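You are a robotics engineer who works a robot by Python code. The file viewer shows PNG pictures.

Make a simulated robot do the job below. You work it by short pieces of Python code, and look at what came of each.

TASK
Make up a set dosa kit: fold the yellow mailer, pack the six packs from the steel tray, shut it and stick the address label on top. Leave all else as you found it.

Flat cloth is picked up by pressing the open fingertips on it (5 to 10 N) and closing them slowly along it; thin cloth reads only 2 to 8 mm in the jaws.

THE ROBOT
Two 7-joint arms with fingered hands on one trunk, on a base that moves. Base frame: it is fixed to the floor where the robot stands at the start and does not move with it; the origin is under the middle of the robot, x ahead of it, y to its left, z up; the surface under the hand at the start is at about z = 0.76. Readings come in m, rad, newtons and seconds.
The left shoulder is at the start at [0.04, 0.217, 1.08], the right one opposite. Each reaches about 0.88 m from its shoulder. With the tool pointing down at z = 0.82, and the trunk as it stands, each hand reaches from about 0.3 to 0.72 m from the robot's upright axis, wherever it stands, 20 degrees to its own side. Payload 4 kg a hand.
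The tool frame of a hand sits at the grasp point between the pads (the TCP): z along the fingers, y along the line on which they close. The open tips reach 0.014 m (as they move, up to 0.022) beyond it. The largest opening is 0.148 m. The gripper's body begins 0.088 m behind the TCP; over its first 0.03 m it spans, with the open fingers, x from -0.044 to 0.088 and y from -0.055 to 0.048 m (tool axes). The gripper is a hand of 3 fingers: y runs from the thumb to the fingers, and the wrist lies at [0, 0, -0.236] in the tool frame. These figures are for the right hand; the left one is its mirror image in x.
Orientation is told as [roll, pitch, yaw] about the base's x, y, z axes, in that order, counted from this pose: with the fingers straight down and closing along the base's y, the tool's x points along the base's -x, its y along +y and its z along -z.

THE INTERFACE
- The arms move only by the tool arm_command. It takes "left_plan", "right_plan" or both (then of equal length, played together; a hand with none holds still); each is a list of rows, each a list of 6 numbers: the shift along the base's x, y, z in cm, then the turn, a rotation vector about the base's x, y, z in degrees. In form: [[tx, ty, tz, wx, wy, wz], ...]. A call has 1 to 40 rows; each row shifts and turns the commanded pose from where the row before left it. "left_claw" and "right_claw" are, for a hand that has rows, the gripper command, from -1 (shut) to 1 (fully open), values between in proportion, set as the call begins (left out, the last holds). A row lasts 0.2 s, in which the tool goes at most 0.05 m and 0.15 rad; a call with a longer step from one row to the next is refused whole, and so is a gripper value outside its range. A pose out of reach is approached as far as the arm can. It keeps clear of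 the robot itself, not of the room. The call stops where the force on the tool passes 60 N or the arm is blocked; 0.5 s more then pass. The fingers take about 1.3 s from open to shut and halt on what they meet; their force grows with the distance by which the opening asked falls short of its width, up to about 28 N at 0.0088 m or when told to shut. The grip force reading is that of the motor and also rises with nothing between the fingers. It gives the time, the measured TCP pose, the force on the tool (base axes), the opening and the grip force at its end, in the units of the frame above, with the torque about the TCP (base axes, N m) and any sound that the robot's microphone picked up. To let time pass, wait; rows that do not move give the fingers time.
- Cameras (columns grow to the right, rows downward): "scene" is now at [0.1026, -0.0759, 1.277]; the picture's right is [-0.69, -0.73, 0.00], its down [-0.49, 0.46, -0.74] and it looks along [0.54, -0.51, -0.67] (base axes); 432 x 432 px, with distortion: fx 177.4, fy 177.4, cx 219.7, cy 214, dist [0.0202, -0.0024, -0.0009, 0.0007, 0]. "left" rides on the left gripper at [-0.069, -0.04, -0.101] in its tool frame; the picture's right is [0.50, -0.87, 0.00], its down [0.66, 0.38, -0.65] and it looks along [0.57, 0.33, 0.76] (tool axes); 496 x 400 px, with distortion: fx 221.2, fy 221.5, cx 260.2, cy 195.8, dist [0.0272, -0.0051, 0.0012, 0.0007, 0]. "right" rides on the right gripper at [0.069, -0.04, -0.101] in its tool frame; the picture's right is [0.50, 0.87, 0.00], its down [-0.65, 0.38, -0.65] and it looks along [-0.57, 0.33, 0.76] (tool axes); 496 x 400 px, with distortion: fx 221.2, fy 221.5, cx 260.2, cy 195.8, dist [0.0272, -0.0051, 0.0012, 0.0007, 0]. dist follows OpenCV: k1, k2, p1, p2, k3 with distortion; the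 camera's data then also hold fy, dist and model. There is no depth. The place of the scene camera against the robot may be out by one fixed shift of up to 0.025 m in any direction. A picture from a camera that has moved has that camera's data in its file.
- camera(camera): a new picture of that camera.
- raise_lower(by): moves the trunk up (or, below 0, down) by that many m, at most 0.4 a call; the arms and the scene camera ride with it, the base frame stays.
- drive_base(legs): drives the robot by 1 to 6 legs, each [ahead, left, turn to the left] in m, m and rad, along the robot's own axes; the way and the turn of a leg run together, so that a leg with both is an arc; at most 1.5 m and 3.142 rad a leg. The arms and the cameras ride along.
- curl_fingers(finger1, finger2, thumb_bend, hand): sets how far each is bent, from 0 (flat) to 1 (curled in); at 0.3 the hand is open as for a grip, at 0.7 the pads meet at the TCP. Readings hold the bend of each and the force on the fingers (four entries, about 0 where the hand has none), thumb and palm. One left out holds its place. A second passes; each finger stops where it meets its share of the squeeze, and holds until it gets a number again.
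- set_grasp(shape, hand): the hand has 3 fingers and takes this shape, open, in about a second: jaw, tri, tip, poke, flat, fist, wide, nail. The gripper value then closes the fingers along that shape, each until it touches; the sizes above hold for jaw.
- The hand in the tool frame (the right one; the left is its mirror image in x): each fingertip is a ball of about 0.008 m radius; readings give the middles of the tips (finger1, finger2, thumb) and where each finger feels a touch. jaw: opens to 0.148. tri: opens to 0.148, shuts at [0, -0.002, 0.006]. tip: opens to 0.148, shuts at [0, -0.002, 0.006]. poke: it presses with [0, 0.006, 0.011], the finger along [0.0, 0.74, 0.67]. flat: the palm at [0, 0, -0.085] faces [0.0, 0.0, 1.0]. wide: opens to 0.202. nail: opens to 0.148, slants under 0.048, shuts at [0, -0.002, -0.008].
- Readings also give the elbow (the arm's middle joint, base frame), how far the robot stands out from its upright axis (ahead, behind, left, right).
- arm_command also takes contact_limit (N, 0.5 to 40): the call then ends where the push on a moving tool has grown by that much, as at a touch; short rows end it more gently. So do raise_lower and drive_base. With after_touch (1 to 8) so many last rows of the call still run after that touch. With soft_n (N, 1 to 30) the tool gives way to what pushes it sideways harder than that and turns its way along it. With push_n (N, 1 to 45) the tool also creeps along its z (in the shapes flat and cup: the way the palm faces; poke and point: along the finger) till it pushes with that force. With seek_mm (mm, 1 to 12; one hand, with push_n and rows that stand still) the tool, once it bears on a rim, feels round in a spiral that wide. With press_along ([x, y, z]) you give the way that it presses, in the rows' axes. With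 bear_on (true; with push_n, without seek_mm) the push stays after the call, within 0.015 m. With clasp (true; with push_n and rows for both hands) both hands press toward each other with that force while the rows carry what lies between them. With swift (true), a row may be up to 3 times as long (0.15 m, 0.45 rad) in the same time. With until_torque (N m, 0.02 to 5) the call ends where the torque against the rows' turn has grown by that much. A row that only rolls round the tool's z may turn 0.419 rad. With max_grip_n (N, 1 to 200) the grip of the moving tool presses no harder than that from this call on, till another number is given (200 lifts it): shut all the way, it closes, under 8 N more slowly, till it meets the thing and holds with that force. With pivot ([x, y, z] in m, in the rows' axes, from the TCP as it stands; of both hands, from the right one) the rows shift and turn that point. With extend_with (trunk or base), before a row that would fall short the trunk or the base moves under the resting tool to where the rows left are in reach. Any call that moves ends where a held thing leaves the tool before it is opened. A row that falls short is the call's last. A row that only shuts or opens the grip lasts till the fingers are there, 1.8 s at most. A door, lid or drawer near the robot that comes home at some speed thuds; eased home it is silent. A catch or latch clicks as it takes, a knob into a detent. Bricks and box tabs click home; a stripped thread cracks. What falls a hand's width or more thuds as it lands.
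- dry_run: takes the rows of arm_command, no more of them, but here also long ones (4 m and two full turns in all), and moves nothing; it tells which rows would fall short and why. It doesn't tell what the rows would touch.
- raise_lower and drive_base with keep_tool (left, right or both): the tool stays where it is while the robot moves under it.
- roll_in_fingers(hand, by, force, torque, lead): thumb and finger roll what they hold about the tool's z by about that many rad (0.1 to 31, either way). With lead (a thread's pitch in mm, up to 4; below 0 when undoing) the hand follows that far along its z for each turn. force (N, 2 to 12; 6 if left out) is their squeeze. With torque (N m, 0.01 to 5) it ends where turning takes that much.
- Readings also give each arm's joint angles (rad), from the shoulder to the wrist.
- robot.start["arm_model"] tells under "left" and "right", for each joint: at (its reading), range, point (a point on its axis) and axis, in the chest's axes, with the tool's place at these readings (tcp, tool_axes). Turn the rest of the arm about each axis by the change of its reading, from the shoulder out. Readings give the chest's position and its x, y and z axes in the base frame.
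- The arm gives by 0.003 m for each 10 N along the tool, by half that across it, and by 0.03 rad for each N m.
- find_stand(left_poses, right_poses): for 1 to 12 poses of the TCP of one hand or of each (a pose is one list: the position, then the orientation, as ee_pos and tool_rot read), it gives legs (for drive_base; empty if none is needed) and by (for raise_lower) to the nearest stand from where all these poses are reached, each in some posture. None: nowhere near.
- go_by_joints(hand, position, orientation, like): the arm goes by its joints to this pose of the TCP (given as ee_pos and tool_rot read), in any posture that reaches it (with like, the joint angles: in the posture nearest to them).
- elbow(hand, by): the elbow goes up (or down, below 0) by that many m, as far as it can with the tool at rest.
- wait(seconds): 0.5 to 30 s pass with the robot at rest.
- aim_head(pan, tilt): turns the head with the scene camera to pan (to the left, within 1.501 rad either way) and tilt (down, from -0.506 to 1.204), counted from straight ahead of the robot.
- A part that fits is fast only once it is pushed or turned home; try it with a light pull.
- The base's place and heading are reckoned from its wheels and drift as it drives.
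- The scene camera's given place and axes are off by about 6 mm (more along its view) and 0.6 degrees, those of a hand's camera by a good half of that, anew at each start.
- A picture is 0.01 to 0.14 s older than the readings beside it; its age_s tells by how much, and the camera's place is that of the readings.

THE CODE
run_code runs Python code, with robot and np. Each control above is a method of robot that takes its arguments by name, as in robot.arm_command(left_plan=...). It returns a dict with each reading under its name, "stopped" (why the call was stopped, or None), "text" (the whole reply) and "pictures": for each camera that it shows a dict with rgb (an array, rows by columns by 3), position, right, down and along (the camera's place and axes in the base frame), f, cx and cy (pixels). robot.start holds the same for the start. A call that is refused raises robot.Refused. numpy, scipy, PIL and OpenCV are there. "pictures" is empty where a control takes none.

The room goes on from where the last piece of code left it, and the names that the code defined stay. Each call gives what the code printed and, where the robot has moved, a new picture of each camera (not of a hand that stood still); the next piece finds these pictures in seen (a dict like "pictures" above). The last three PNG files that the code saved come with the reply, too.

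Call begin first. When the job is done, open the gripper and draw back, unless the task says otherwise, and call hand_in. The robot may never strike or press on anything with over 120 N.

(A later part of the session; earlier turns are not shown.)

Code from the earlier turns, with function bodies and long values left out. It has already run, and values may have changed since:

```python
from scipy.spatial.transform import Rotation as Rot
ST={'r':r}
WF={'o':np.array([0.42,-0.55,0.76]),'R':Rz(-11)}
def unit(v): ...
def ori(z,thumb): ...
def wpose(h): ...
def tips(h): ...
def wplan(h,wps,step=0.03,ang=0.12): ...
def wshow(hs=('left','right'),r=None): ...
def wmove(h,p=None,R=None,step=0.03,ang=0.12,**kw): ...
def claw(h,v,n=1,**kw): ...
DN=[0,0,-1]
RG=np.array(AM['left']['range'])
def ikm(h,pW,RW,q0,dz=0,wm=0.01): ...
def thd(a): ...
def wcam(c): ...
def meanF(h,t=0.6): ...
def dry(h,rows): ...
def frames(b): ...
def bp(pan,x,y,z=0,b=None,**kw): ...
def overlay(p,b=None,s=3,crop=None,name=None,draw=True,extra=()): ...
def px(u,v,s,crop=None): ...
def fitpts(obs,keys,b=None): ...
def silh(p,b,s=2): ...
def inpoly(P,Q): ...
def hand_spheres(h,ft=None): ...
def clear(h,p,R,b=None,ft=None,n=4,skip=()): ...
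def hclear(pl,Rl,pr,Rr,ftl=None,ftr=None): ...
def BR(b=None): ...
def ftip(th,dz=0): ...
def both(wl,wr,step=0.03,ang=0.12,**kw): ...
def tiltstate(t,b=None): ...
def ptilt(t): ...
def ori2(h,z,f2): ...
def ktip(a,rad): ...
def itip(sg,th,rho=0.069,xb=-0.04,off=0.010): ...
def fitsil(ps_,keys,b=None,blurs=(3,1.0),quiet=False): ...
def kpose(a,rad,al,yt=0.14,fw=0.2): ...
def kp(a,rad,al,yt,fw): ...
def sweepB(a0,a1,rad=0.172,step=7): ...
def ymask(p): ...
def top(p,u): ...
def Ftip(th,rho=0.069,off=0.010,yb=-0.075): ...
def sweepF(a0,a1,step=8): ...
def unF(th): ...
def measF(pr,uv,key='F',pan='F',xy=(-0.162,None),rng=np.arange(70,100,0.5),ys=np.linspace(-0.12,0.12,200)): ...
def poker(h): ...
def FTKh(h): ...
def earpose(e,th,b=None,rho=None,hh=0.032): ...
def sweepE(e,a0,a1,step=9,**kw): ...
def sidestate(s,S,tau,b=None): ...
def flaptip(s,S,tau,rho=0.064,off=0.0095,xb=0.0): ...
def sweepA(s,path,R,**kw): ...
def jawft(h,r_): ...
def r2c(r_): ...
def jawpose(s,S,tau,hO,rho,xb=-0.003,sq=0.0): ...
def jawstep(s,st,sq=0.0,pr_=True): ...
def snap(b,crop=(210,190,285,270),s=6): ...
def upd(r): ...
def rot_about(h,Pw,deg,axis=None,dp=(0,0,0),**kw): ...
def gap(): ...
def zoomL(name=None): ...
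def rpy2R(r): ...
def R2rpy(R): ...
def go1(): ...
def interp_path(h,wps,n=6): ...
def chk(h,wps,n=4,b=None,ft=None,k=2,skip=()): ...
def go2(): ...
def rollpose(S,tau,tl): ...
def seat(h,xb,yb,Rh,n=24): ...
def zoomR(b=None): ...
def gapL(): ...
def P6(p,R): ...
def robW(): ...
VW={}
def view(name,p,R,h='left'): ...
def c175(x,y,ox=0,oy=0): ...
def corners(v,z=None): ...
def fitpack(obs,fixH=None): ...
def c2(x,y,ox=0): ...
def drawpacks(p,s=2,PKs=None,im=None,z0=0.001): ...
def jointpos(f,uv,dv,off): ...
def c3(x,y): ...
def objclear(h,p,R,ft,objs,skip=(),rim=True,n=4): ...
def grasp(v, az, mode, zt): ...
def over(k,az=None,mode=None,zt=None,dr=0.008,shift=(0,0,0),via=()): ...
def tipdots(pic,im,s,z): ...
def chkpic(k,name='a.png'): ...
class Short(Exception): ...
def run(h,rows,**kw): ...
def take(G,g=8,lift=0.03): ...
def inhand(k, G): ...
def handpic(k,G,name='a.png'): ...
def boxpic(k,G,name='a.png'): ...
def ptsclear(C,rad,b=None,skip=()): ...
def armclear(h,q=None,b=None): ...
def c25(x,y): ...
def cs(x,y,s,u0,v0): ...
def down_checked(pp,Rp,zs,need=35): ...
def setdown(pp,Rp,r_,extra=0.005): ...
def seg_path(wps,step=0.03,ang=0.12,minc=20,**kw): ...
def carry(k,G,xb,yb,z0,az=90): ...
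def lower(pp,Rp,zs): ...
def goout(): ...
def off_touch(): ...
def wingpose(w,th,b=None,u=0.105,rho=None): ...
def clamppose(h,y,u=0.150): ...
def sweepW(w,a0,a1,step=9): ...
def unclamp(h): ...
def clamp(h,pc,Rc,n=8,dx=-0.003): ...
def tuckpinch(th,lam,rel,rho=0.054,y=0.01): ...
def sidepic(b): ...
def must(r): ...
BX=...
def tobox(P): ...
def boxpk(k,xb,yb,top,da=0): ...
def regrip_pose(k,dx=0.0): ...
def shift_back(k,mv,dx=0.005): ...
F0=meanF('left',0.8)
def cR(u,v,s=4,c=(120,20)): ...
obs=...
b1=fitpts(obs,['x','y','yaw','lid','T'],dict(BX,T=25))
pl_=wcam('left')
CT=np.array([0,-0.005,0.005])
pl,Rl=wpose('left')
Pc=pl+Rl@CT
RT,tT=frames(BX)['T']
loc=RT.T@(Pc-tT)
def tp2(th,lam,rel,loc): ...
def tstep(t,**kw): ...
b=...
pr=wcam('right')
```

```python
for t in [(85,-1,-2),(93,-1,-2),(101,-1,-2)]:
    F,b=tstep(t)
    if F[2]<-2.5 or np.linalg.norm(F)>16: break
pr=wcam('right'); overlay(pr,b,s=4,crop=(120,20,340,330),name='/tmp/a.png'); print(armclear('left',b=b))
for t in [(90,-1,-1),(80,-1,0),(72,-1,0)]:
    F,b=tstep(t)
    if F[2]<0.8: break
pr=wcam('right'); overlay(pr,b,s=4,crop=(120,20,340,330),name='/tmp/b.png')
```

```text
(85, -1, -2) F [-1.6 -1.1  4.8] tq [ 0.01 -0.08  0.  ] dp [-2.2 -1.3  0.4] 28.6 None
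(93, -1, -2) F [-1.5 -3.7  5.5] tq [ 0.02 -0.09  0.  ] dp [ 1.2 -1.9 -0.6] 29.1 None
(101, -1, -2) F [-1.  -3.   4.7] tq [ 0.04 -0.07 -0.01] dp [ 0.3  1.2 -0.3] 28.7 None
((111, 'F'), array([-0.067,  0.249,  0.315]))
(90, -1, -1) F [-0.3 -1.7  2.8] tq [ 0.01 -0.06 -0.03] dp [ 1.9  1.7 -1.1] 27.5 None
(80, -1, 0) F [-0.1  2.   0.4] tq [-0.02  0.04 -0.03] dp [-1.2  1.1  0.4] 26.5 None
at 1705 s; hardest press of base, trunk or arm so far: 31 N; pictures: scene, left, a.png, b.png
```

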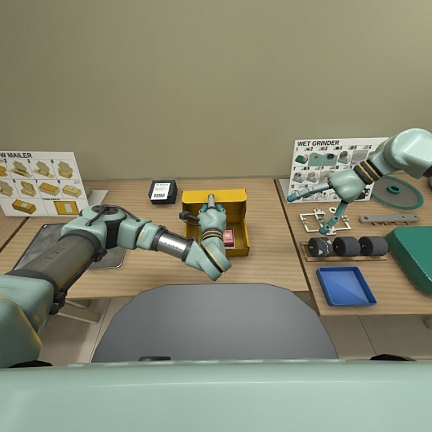

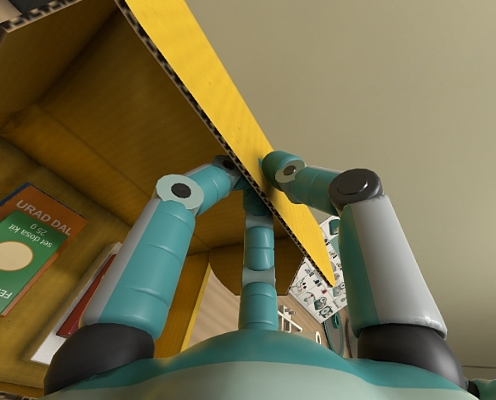

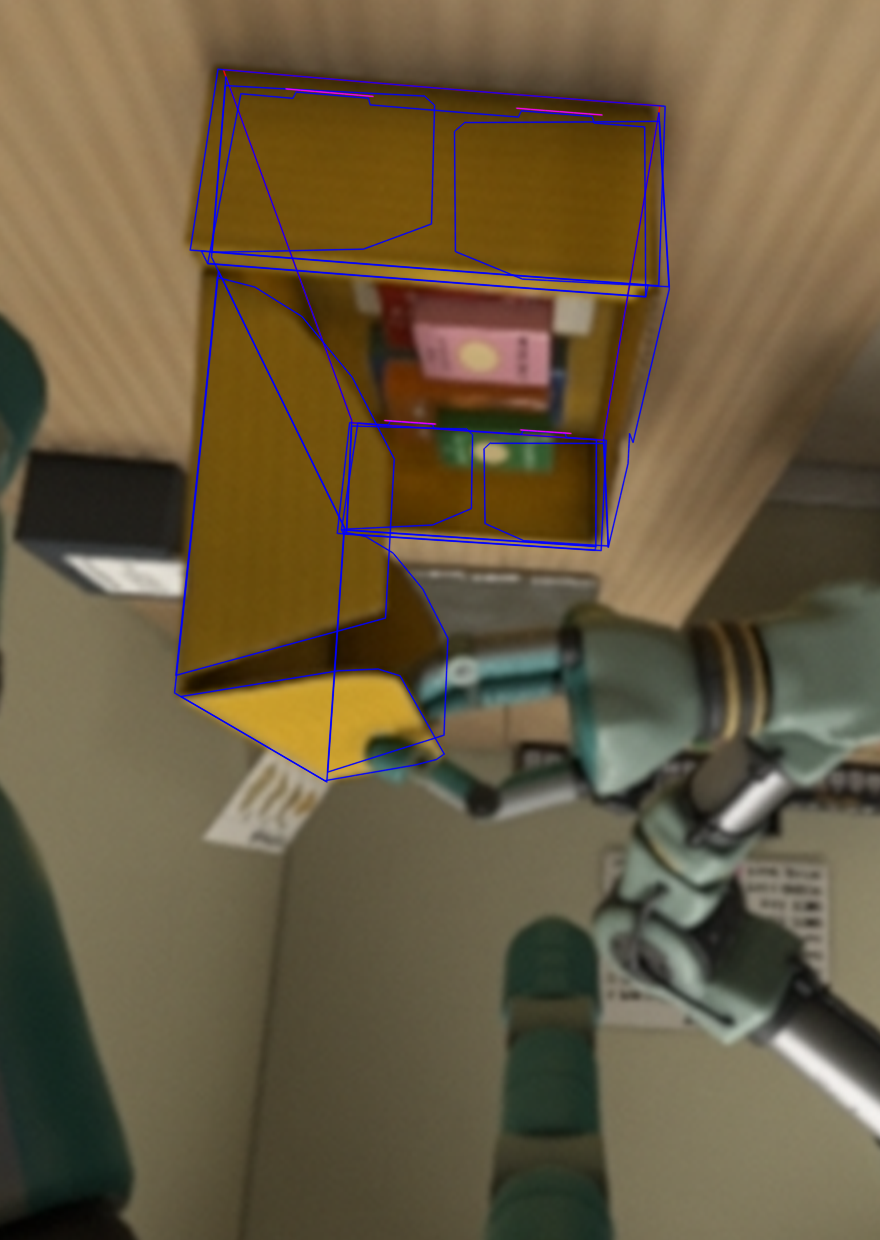

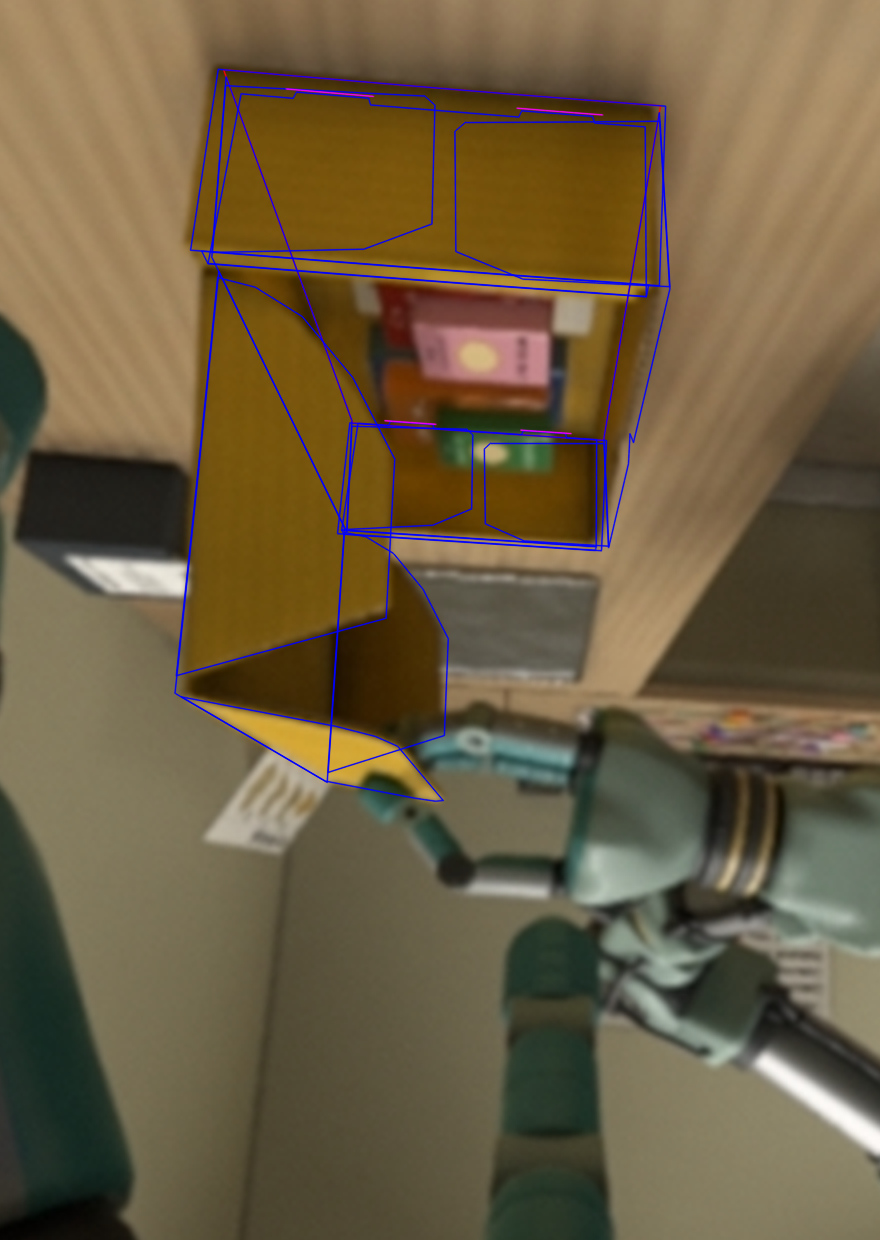

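```python
F,b=tstep((76,-1,0))
claw('left',r2c(0.032),n=5); upd(robot.wait(seconds=1.5)); print(ST['r']['left_fingertips'],ST['r']['left_finger forces'],(meanF('left')-F0).round(1))
ft=np.array(ST['r']['left_fingertips'])
if ft[2][1]<-0.026 and ft[0][1]>0.012:
    pl,Rl=wpose('left'); must(wmove('left',pl-0.05*Rl[:,2]+[0,0,0.004],Rl,step=0.012,contact_limit=3))
wshow(('left',))
pr=wcam('right'); overlay(pr,dict(BX,lid=-1,T=70),s=4,crop=(120,20,340,330),name='/tmp/a.png')
pl_=wcam('left'); overlay(pl_,dict(BX,lid=-1,T=70),s=2.5,name='/tmp/b.png')
```

```text
(76, -1, 0) F [0.4 2.2 1.5] tq [-0.01 -0.03  0.01] dp [ 0.3 -0.4 -0.8] 27.0 None
[[-0.028, 0.0166, 0.0059], [0.0271, 0.0163, 0.0067], [-0.0008, -0.0323, 0.0064]] [0.1, 0.0, 0.1, 0.1, 0.0, 0.0] [-0.1 -0.1  0.2]
left W [ 72.2   8.8 262.6] z [ 0.98  0.03 -0.21] th [0.21 0.01 0.98] F [ 0.4 -0.   0. ] w 0.0469 ff [0.1, 0.0, 0.1, 0.0, 0.1] q [0.94, 0.24, -1.74, 2.18, 0.61, -2.66, -0.48]
   left joints allow a turn about the tool's z of : [2.793, -3.84]
   hardest press of base, trunk or arm so far : 31 N
at 1714 s; hardest press of base, trunk or arm so far: 31 N; pictures: scene, left, a.png, b.png
```

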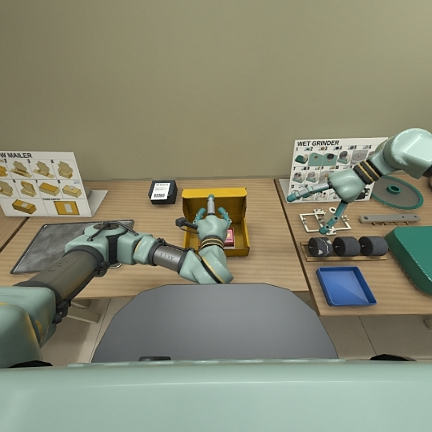

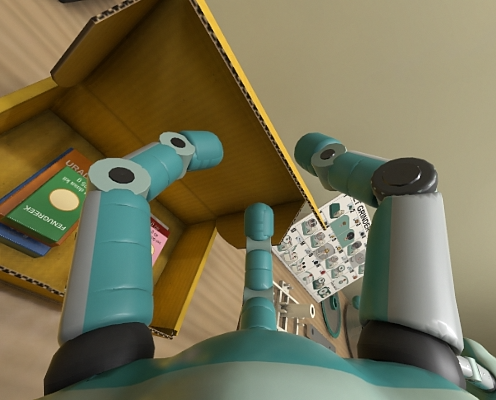

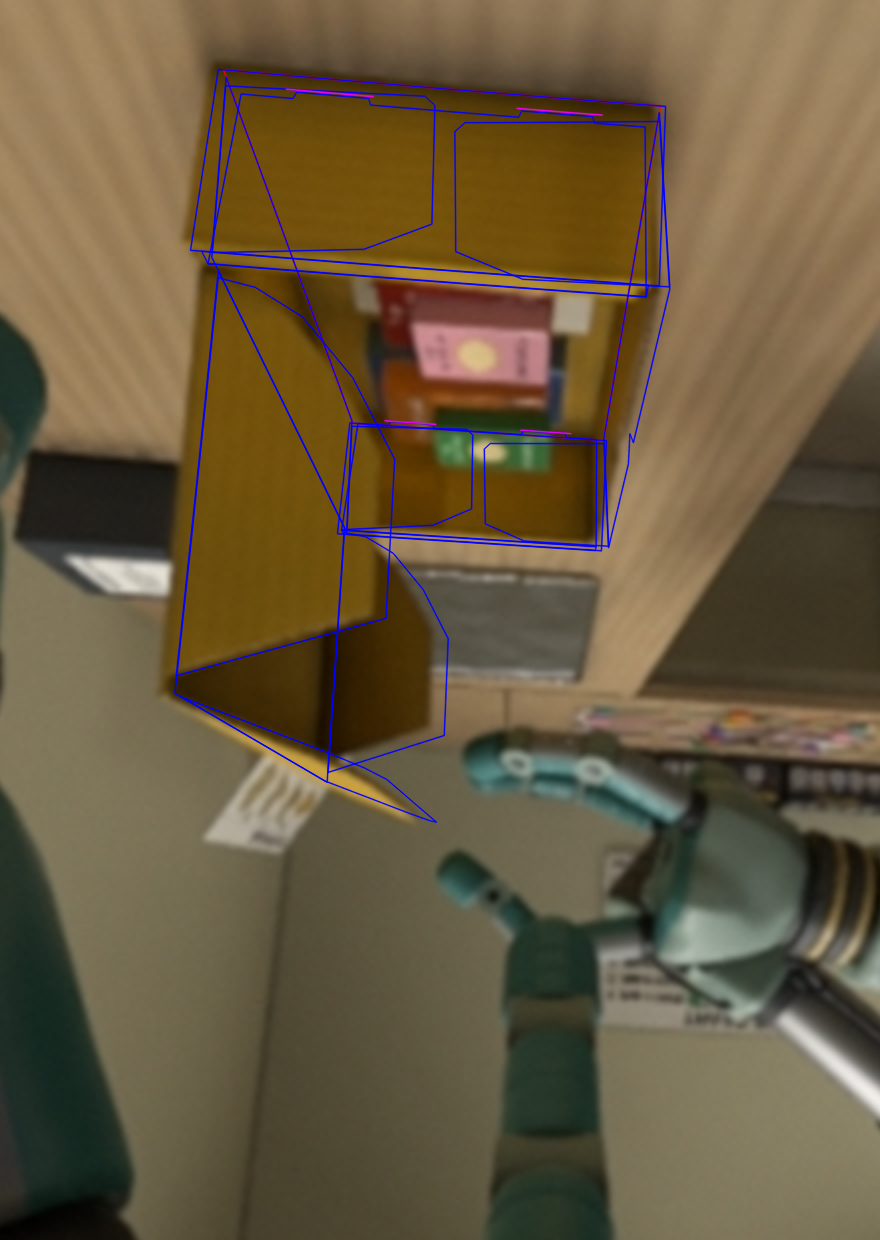

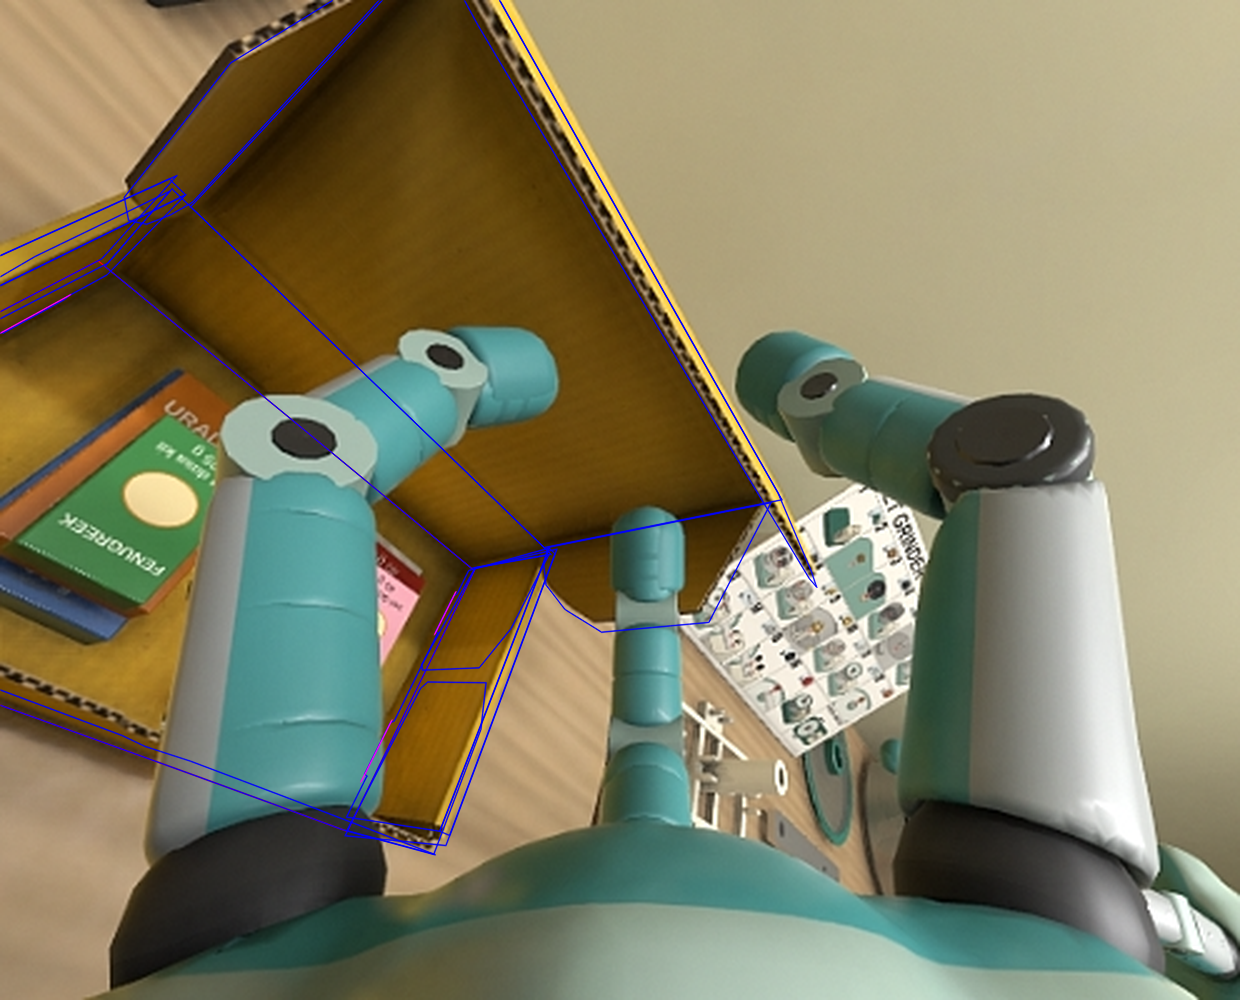

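```python
BX.update(x=0.108,lid=-1.5,T=66)
VW['t0']=wcam('left'); VW['tr']=wcam('right')
wps=[(np.array([0.05,0.01,0.31]),ori([0.75,0,-0.66],[1,0,1])),(np.array([0.03,0.01,0.34]),ori([0.3,0,-1],thd(40))),(np.array([0.0,0.0,0.33]),ori([0.15,0,-1],thd(122)))]
chk('left',wps,n=3)
rows=wplan('left',wps,step=0.04,ang=0.14)
if dry('left',rows):
    must(run('left',rows)); poker('left'); wshow(('left',)); print(armclear('left'))
VW['t1']=wcam('left'); overlay(VW['t1'],s=2.5,name='/tmp/a.png')
```

```text
[ 65.   9. 278.] thT-T:39 f1T-T:42
[ 57.  10. 294.] thT-T:50 f1T-T:51
[ 50.  10. 310.] thT-T:62 f1T-T:65
[ 43.  10. 320.] thT-T:68 f2T-T:74
[ 37.  10. 330.] thT-T:75 thm-T:80
[ 30.  10. 340.] thT-T:83 thm-T:87
[ 20.   7. 337.] f2T-T:89 f2m-T:93
[ 10.   3. 333.] f2T-T:89 f2m-T:91
[  0.   0. 330.] f2T-T:92 f2m-T:93
22 left hand would fall short: row 4, 5, 6, 7, 8, 9, 10, 11, 12, 13, 14, 15, 16, 17, 18, 19, 20, 21, 22 (row 4: the arm would meet the robot's body; short by 0.005 m and 0.052 rad; another posture of the arm reaches the last pose; with extend_with the robot looks for a place from which the rows are in reach)
at 1714 s; hardest press of base, trunk or arm so far: 31 N; pictures: scene, a.png
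```

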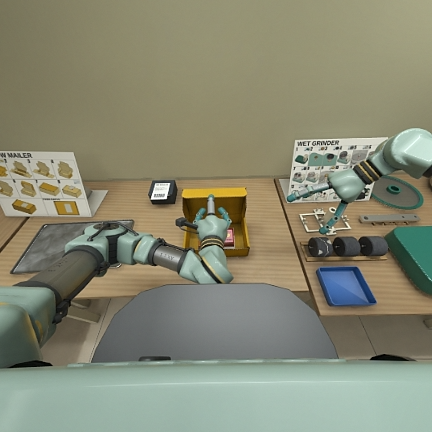

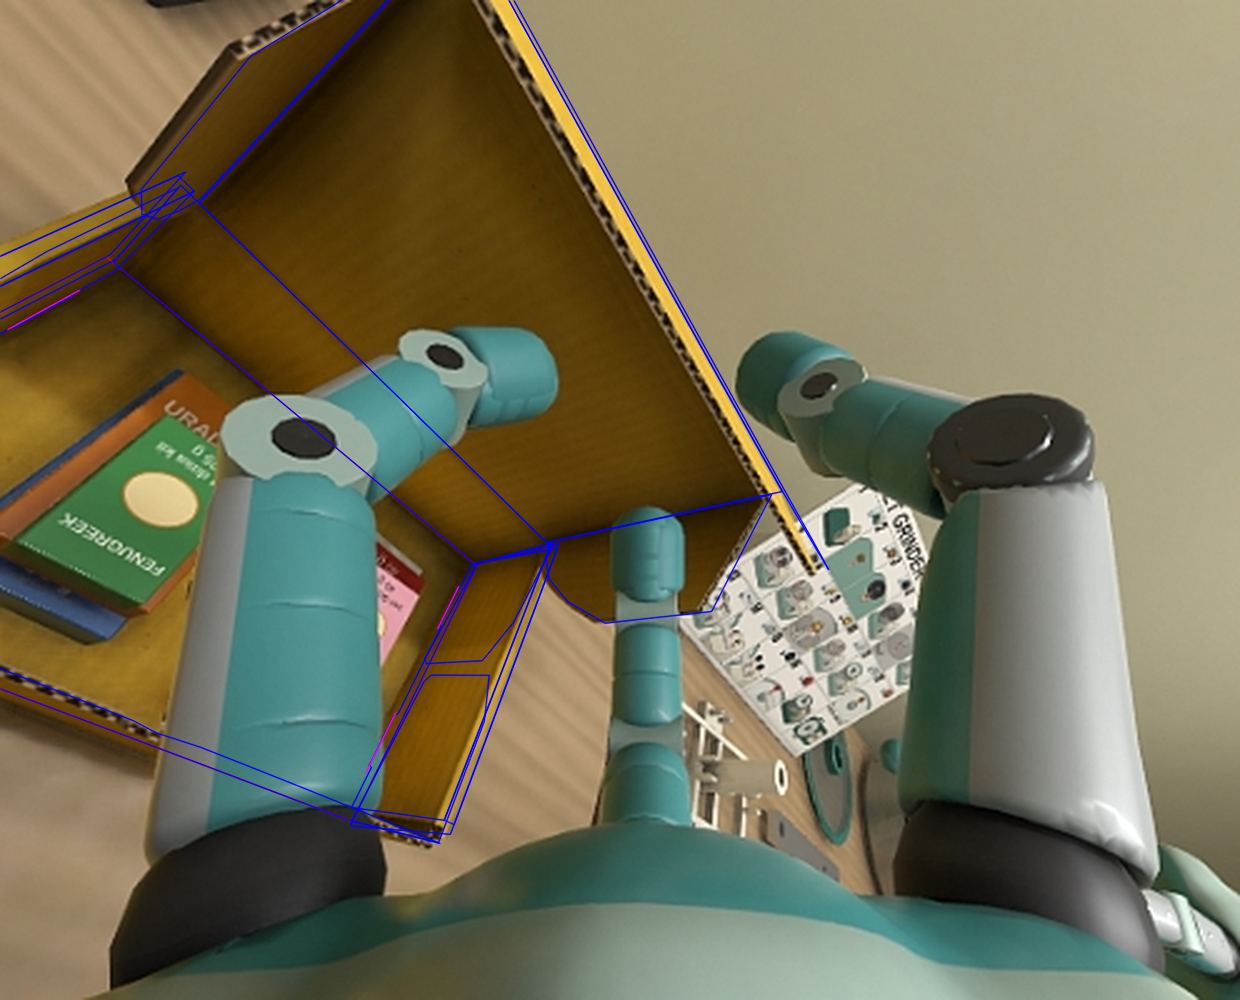

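```python
wps=[(np.array([0.08,0.01,0.30]),ori([0.8,0,-0.6],[1,0,1])),(np.array([0.08,0.01,0.325]),ori([0.4,0,-1],thd(0))),(np.array([0.05,0.01,0.33]),ori([0.2,0,-1],thd(60))),(np.array([0.0,0.0,0.33]),ori([0.1,0,-1],thd(122)))]
chk('left',wps,n=3)
rows=wplan('left',wps,step=0.04,ang=0.14)
if dry('left',rows):
    must(run('left',rows)); poker('left'); wshow(('left',)); print(armclear('left'))
VW['t1']=wcam('left'); overlay(VW['t1'],s=2.5,name='/tmp/a.png')
```

```text
[ 75.   9. 275.] thT-T:31 f2T-T:32
[ 77.  10. 288.] f1T-T:30 f2T-T:30
[ 80.  10. 300.] f1T-T:32 f2T-T:33
[ 80.  10. 308.] f1T-T:38 f2T-T:39
[ 80.  10. 317.] f1T-T:46 f2T-T:46
[ 80.  10. 325.] thT-T:52 f1T-T:54
[ 70.  10. 327.] thT-T:52 f2T-T:59
[ 60.  10. 328.] thT-T:56 f2T-T:62
[ 50.  10. 330.] f2T-T:65 thT-T:65
[ 33.   7. 330.] f2T-T:71 f2m-T:75
[ 17.   3. 330.] f2T-T:79 f2m-T:82
[  0.   0. 330.] f2T-T:91 f2m-T:92
24 every row is in reach
[[-0.0168, 0.0094, -0.0322], [0.0962, 0.0557, -0.0128], [0.0005, 0.0213, -0.03]]
left W [-7.000e-01  1.000e-01  3.299e+02] z [ 0.09  0.01 -1.  ] th [-0.53  0.85 -0.04] F [-0.1 -0.1 -0.1] w 0.0057 ff [0.0, 0.2, 0.0, 0.1, 0.1] q [1.76, 0.26, -1.65, 2.0, 2.2, -1.8, 1.29]
   left_mean force : [-0.08, -0.18, 0.01]
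   right_mean force : [0.14, 0.07, 0.2]
   hardest press of base, trunk or arm so far : 31 N
((277, 'T'), array([-0.012,  0.279,  0.589]))
at 1727 s; hardest press of base, trunk or arm so far: 31 N; pictures: scene, left, a.png
```

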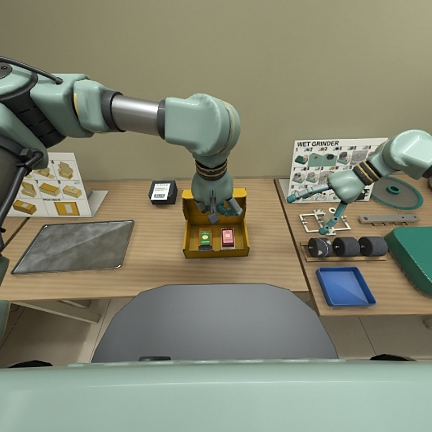

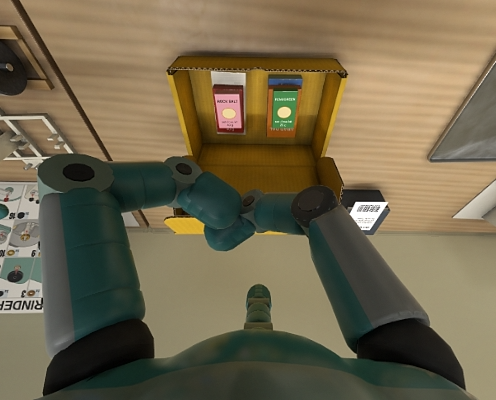

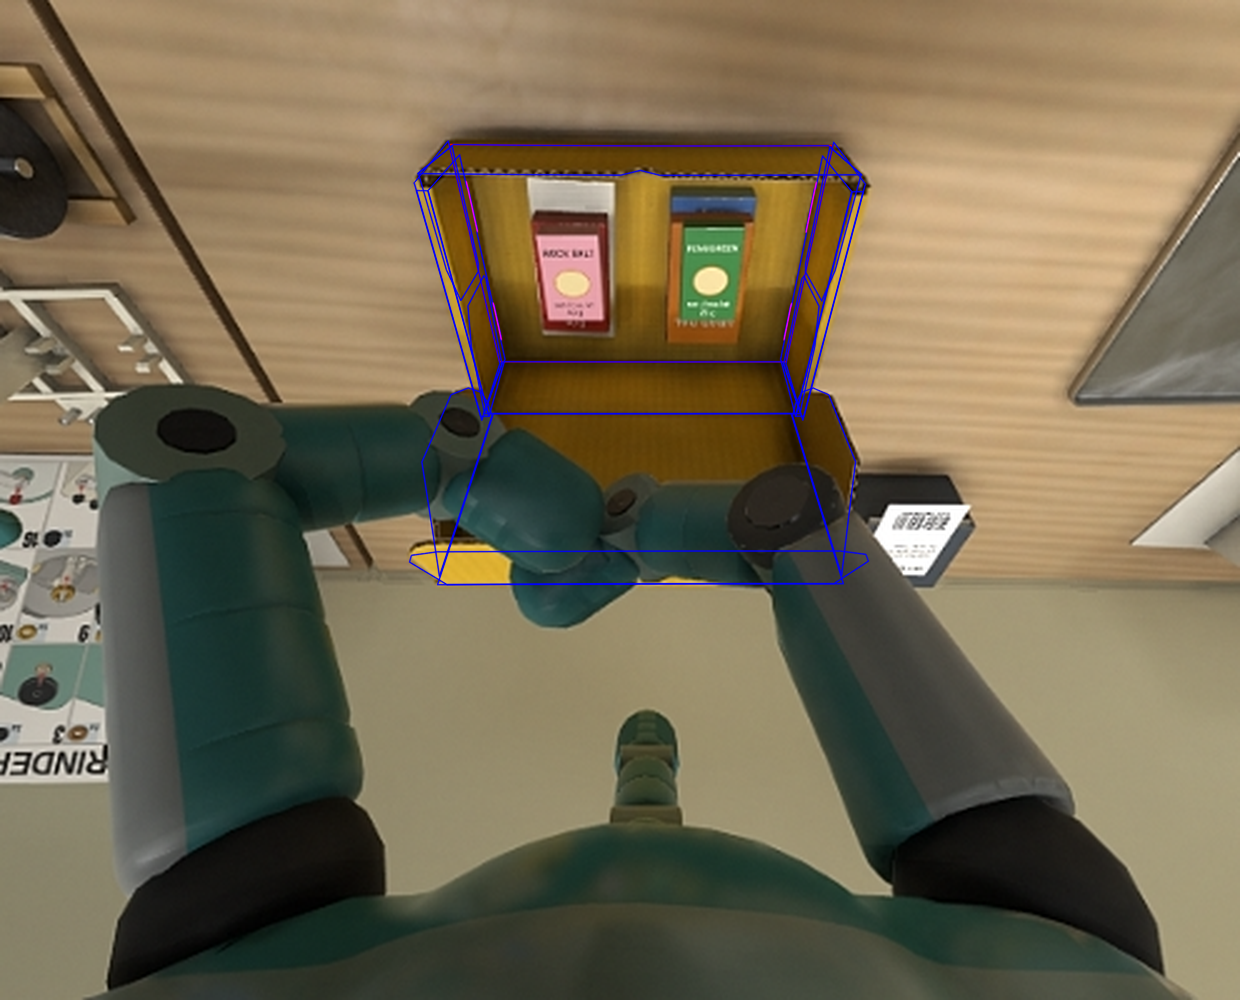

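```python
a=overlay(VW['t1'],s=5,crop=(155,45,360,245),draw=False,name='/tmp/a.png')
b=overlay(VW['tr'],s=5,crop=(145,25,300,240),draw=False,name='/tmp/b.png')
```

```text
at 1727 s; hardest press of base, trunk or arm so far: 31 N; pictures: a.png, b.png
```

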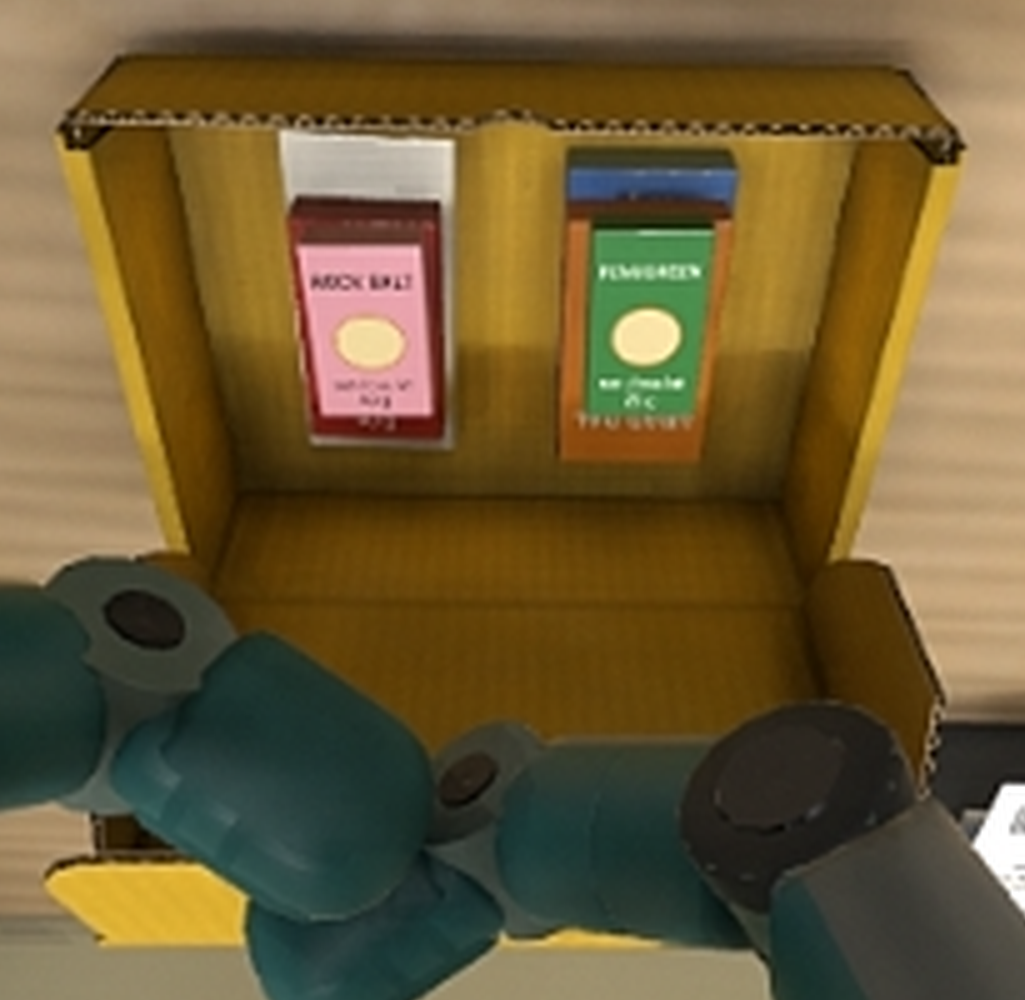

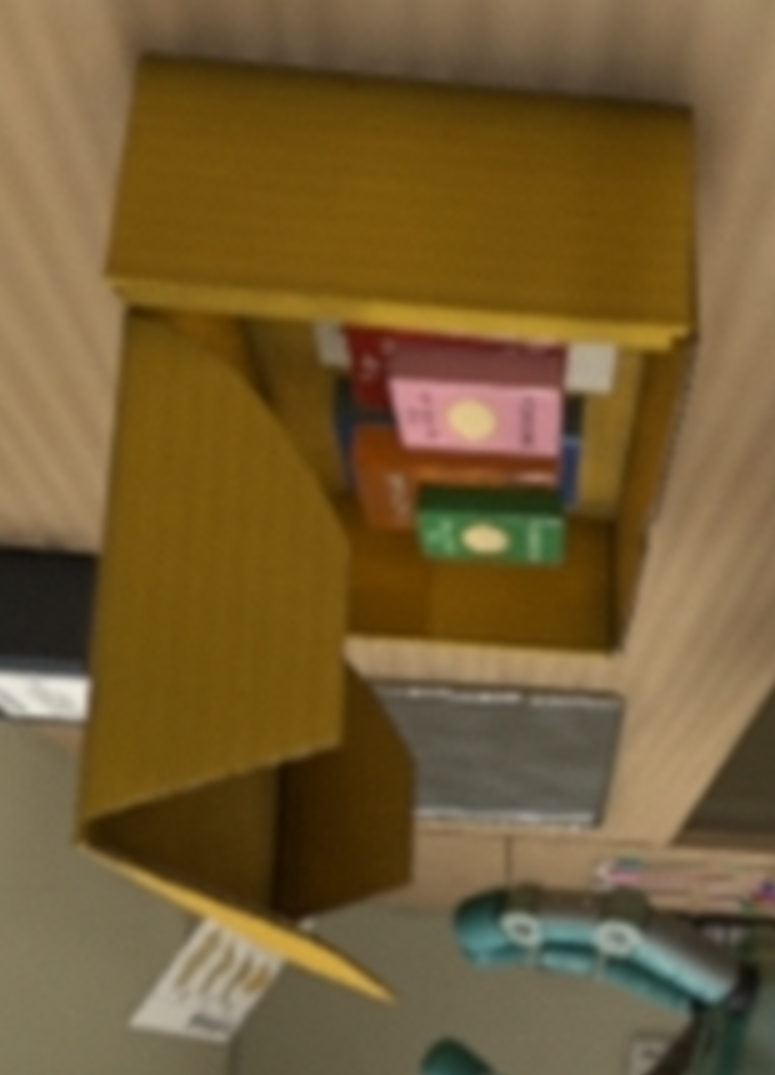

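```python
L1=lambda u,v:cR(u,v,5,(155,45)); R1=lambda u,v:cR(u,v,5,(145,25))
a,c=VW['t1'],VW['tr']
obs=[(a,'F',(-0.162,-0.125),L1(70,115)),(a,'F',(-0.162,0.125),L1(953,135)),(a,'F',(-0.151,0),L1(515,113)),(a,'base',(-0.085,-0.125),L1(124,58)),(a,'base',(-0.085,0.125),L1(898,70)),
(a,'base',(0.0825,-0.12),L1(242,492)),(a,'base',(0.0825,0.12),L1(778,502)),(a,'T',(0.399,-0.092),L1(85,862)),(a,'wL',(0.297,0.187),L1(940,700)),(a,'wL',(0.236,0.187),L1(888,567)),
(c,'SR',(0.086,-0.129),R1(142,57)),(c,'SR',(-0.086,-0.129),R1(691,107)),(c,'SR',(0.086,-0.207),R1(107,273)),(c,'SR',(-0.086,-0.207),R1(691,325)),(c,'wR',(0.297,-0.187),R1(339,741)),(c,'wR',(0.236,-0.187),R1(346,545)),(c,'lid',(0.326,-0.1175),R1(82,840)),(c,'wL',(0.297,0.187),R1(409,881)),(c,'T',(0.399,0.092),R1(394,1001)),(c,'F',(-0.162,0.125),R1(619,652))]
b1=fitpts(obs,['x','y','yaw','F','B','lid','T','wL','wR'],dict(BX))
overlay(a,b1,s=5,crop=(155,45,360,245),name='/tmp/a.png'); overlay(c,b1,s=5,crop=(145,25,300,240),name='/tmp/b.png')
print(robW()); print(RG.round(2))
```

```text
{'x': 0.1082, 'y': -0.0009, 'yaw': 0.6, 'F': 85.5, 'B': 87.7, 'lid': 7.1, 'T': 64.6, 'wL': 89.8, 'wR': 96.9} res [-1.4 -0.2 -0.6 -0.  -1.   0.8  1.8 -1.1 -2.8  0.2 -1.3 -0.2 -0.7 -0.4
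  2.1 -0.   0.3 -0.6 -0.5  1.3 -1.  -0.   1.5  1.2 -1.   1.7 -0.1  1.8
  0.7 -0.  -0.2 -0.  -0.6 -0.5  0.7  1.3  1.4  1.4  0.4  1.4]
(array([-0.41053334, -0.00490185]), np.float64(-0.05915590261646564))
[[-1.15  2.97]
 [-0.4   2.57]
 [-2.57  2.57]
 [ 0.03  2.51]
 [-2.86  2.86]
 [-2.86  2.86]
 [-3.    3.  ]]
at 1727 s; hardest press of base, trunk or arm so far: 31 N; pictures: a.png, b.png
```

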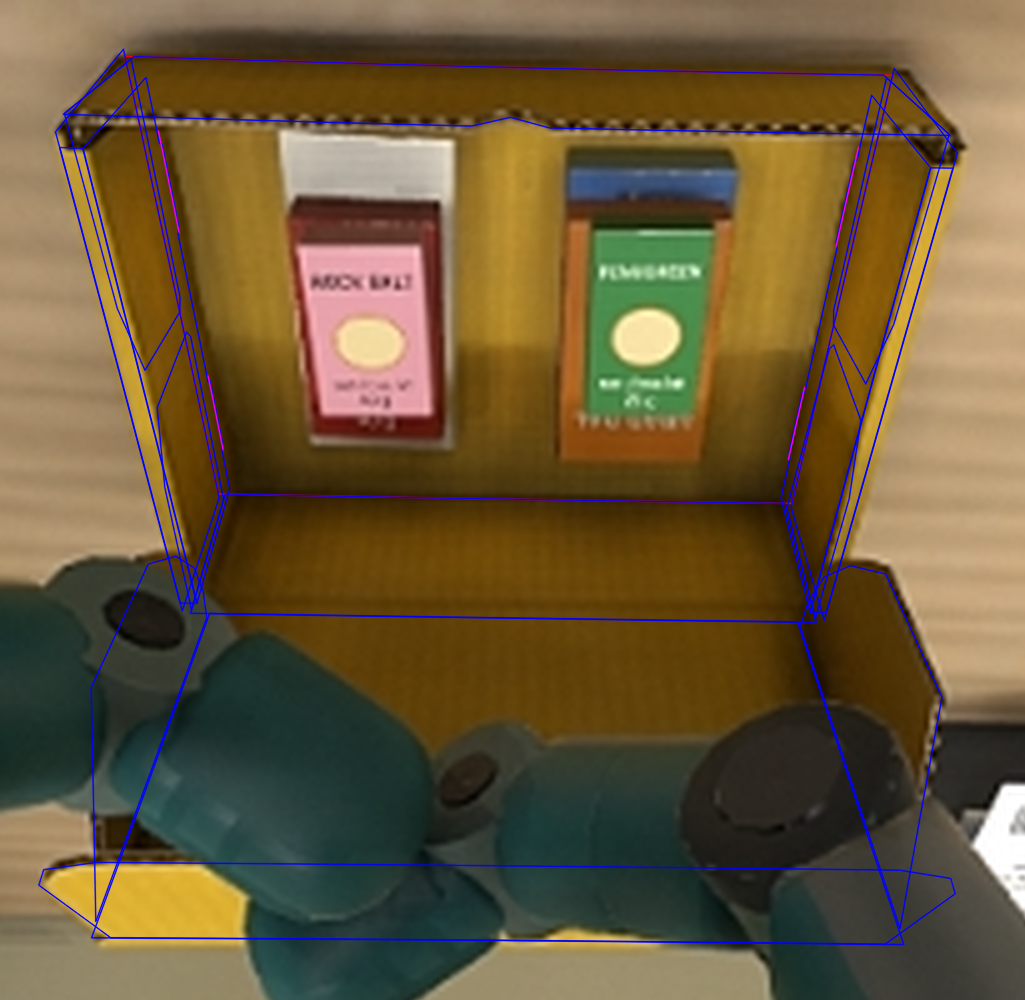

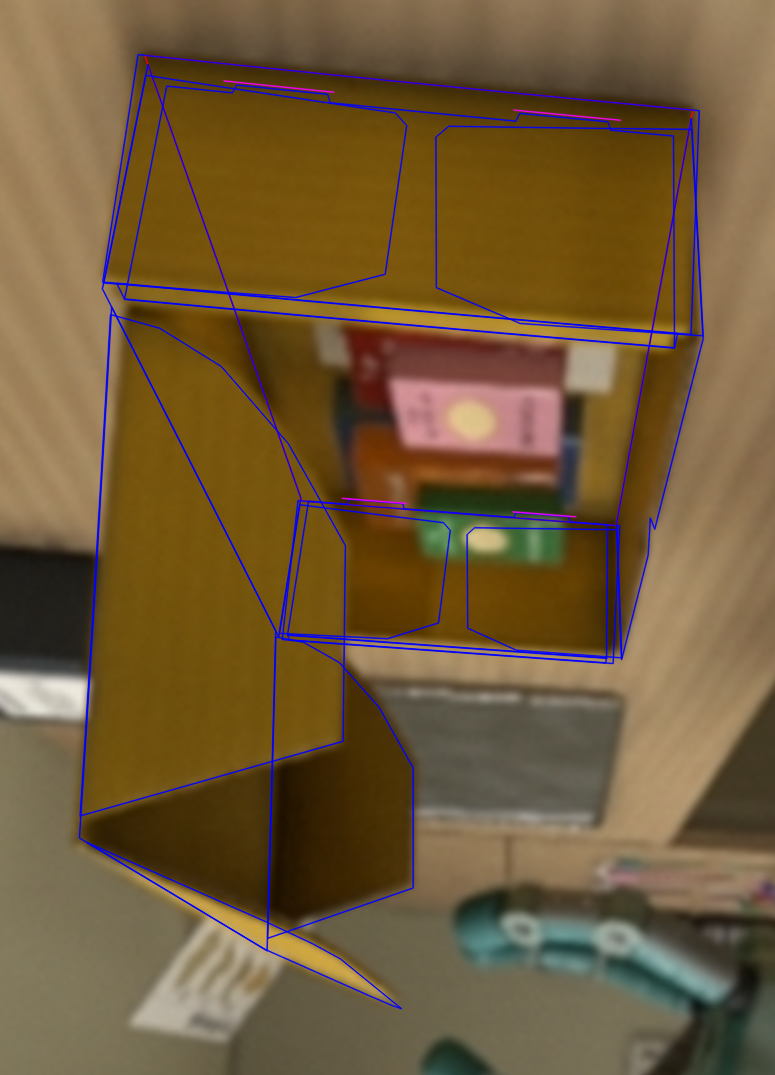

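```python
obs2=obs+[(a,'B',(0.163,-0.1175),L1(212,598)),(a,'B',(0.163,0.1175),L1(803,607)),(c,'lid',(0.163,-0.1175),R1(128,308))]*2
b1=fitpts(obs2,['x','y','yaw','F','B','lid','T'],dict(BX)); BX.update(b1)
FTR=FTKh('right'); tipR=FTR[1]; rodR=unit(tipR-np.array([-0.866*0.037,0.5*0.037,-0.094]))
print(tipR,rodR)
qR=np.array(ST['r']['right_joint angles'])
def blockpose(yb,zb,raz,rel_,roll):
    # rod direction: azimuth raz, elevation rel_ below horizontal; roll about rod
    d=np.array(thd(raz))*np.cos(np.radians(rel_))+np.array(DN)*np.sin(np.radians(rel_))
    n0=unit(np.array([0,0,1.])-d*d[2]); n1=np.cross(d,n0)   # dorsal side up at roll 0
    n=n0*np.cos(np.radians(roll))+n1*np.sin(np.radians(roll))
    dv=np.array([-0.866,0.5,0]); nt=unit(dv-rodR*(dv@rodR))
    R=np.stack([d,n,np.cross(d,n)],1)@np.stack([rodR,nt,np.cross(rodR,nt)],1).T
    P=bp('B',0.084+zb,yb,-0.0095); return P-R@tipR,R
res=[]
for dz in (0,-0.08):
  for raz in (95,105,115):
    for el in (10,25,40):
      for roll in (-90,-60,-30,0,30):
        p,R=blockpose(-0.025,0.05,raz,el,roll); w=p-0.236*R[:,2]
        sp=hand_spheres('right',FTR); keep=[s_ for s_ in sp if s_[0] not in('f2T','f2m')]
        C=np.array([s_[1] for s_ in keep])@R.T+p; rad=np.array([s_[2] for s_ in keep]); cl=ptsclear(C,rad); tb=round(1000*(C[:,2]-rad).min())
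        if cl[0]<6 or tb<10: continue
        q,e,P=ikm('right',p,R,qR,dz=dz)
        res.append((round(e,4),dz,raz,el,roll,cl,tb,(w*1000).round(),q.round(2)))
for r_ in sorted(res,key=lambda r:(r[0]>0.002,-r[8][3]))[:25]: print(r_)
```

```text
{'x': 0.108, 'y': -0.0004, 'yaw': 0.8, 'F': 85.6, 'B': 91.6, 'lid': 1.2, 'T': 66.9} res [-1.2  0.2 -0.4 -0.4 -0.9  0.8  1.9 -0.9 -2.6 -0.2 -0.9 -0.1 -0.3 -0.6
  2.7  0.1 -1.5 -0.1 -1.8  0.4 -1.   0.4  1.3  1.3 -1.   2.1 -0.3  1.9
  0.8  0.7  1.4  0.1 -0.8 -0.1  1.1  2.2  1.6  1.4  0.6  1.5 -0.7  1.
 -0.2  0.6  0.3  0.4 -0.7  1.  -0.2  0.6  0.3  0.4]
[-0.0979  0.0553 -0.015 ] [-0.60289617  0.3368851   0.72320443]
(np.float64(0.0002), -0.08, 115, 40, -90, (8, 'lid'), 75, array([ 212., -218.,  205.]), array([ 1.07,  0.27, -1.17,  0.7 , -1.23,  0.85, -1.56]))
(np.float64(0.0008), -0.08, 115, 40, -30, (10, 'lid'), 44, array([ 229., -167.,  252.]), array([ 1.12,  0.17, -1.05,  0.67,  1.53, -1.34, -2.67]))
(np.float64(0.0277), -0.08, 115, 40, -60, (8, 'lid'), 50, array([ 212., -193.,  232.]), array([ 1.11,  0.35, -1.31,  1.03,  1.57, -0.85, -2.98]))
(np.float64(0.0484), 0, 115, 40, -60, (8, 'lid'), 50, array([ 212., -193.,  232.]), array([ 1.13,  0.31, -1.66,  0.94,  1.57, -0.5 , -2.98]))
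(np.float64(0.0109), 0, 115, 40, -30, (10, 'lid'), 44, array([ 229., -167.,  252.]), array([ 1.07,  0.04, -1.05,  0.33,  1.51, -1.1 , -2.98]))
(np.float64(0.0094), -0.08, 115, 40, 0, (14, 'lid'), 47, array([ 260., -147.,  259.]), array([ 1.21, -0.01, -0.96,  0.28,  1.51, -1.68, -2.32]))
(np.float64(0.0124), 0, 115, 40, -90, (8, 'lid'), 75, array([ 212., -218.,  205.]), array([ 1.02,  0.09, -1.07,  0.26, -1.12,  0.97, -1.98]))
(np.float64(0.0123), -0.08, 115, 25, -90, (10, 'B'), 38, array([ 226., -249.,  153.]), array([ 1.06,  0.13, -1.03,  0.26, -1.05,  1.18, -1.94]))
(np.float64(0.0307), 0, 115, 40, 0, (14, 'lid'), 47, array([ 260., -147.,  259.]), array([ 1.11, -0.03, -0.98,  0.23,  1.41, -1.45, -2.44]))
(np.float64(0.032), -0.08, 115, 25, 0, (17, 'lid'), 14, array([ 280., -191.,  216.]), array([ 1.16,  0.02, -0.71,  0.22,  1.52, -1.68, -2.48]))
(np.float64(0.044), 0, 115, 25, -90, (10, 'B'), 38, array([ 226., -249.,  153.]), array([ 0.98,  0.11, -1.22,  0.21, -0.78,  1.08, -2.06]))
(np.float64(0.0567), 0, 115, 25, 0, (17, 'lid'), 14, array([ 280., -191.,  216.]), array([ 1.05,  0.02, -0.74,  0.21,  1.45, -1.48, -2.6 ]))
at 1727 s; hardest press of base, trunk or arm so far: 31 N; pictures: none, as the robot has not moved
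```

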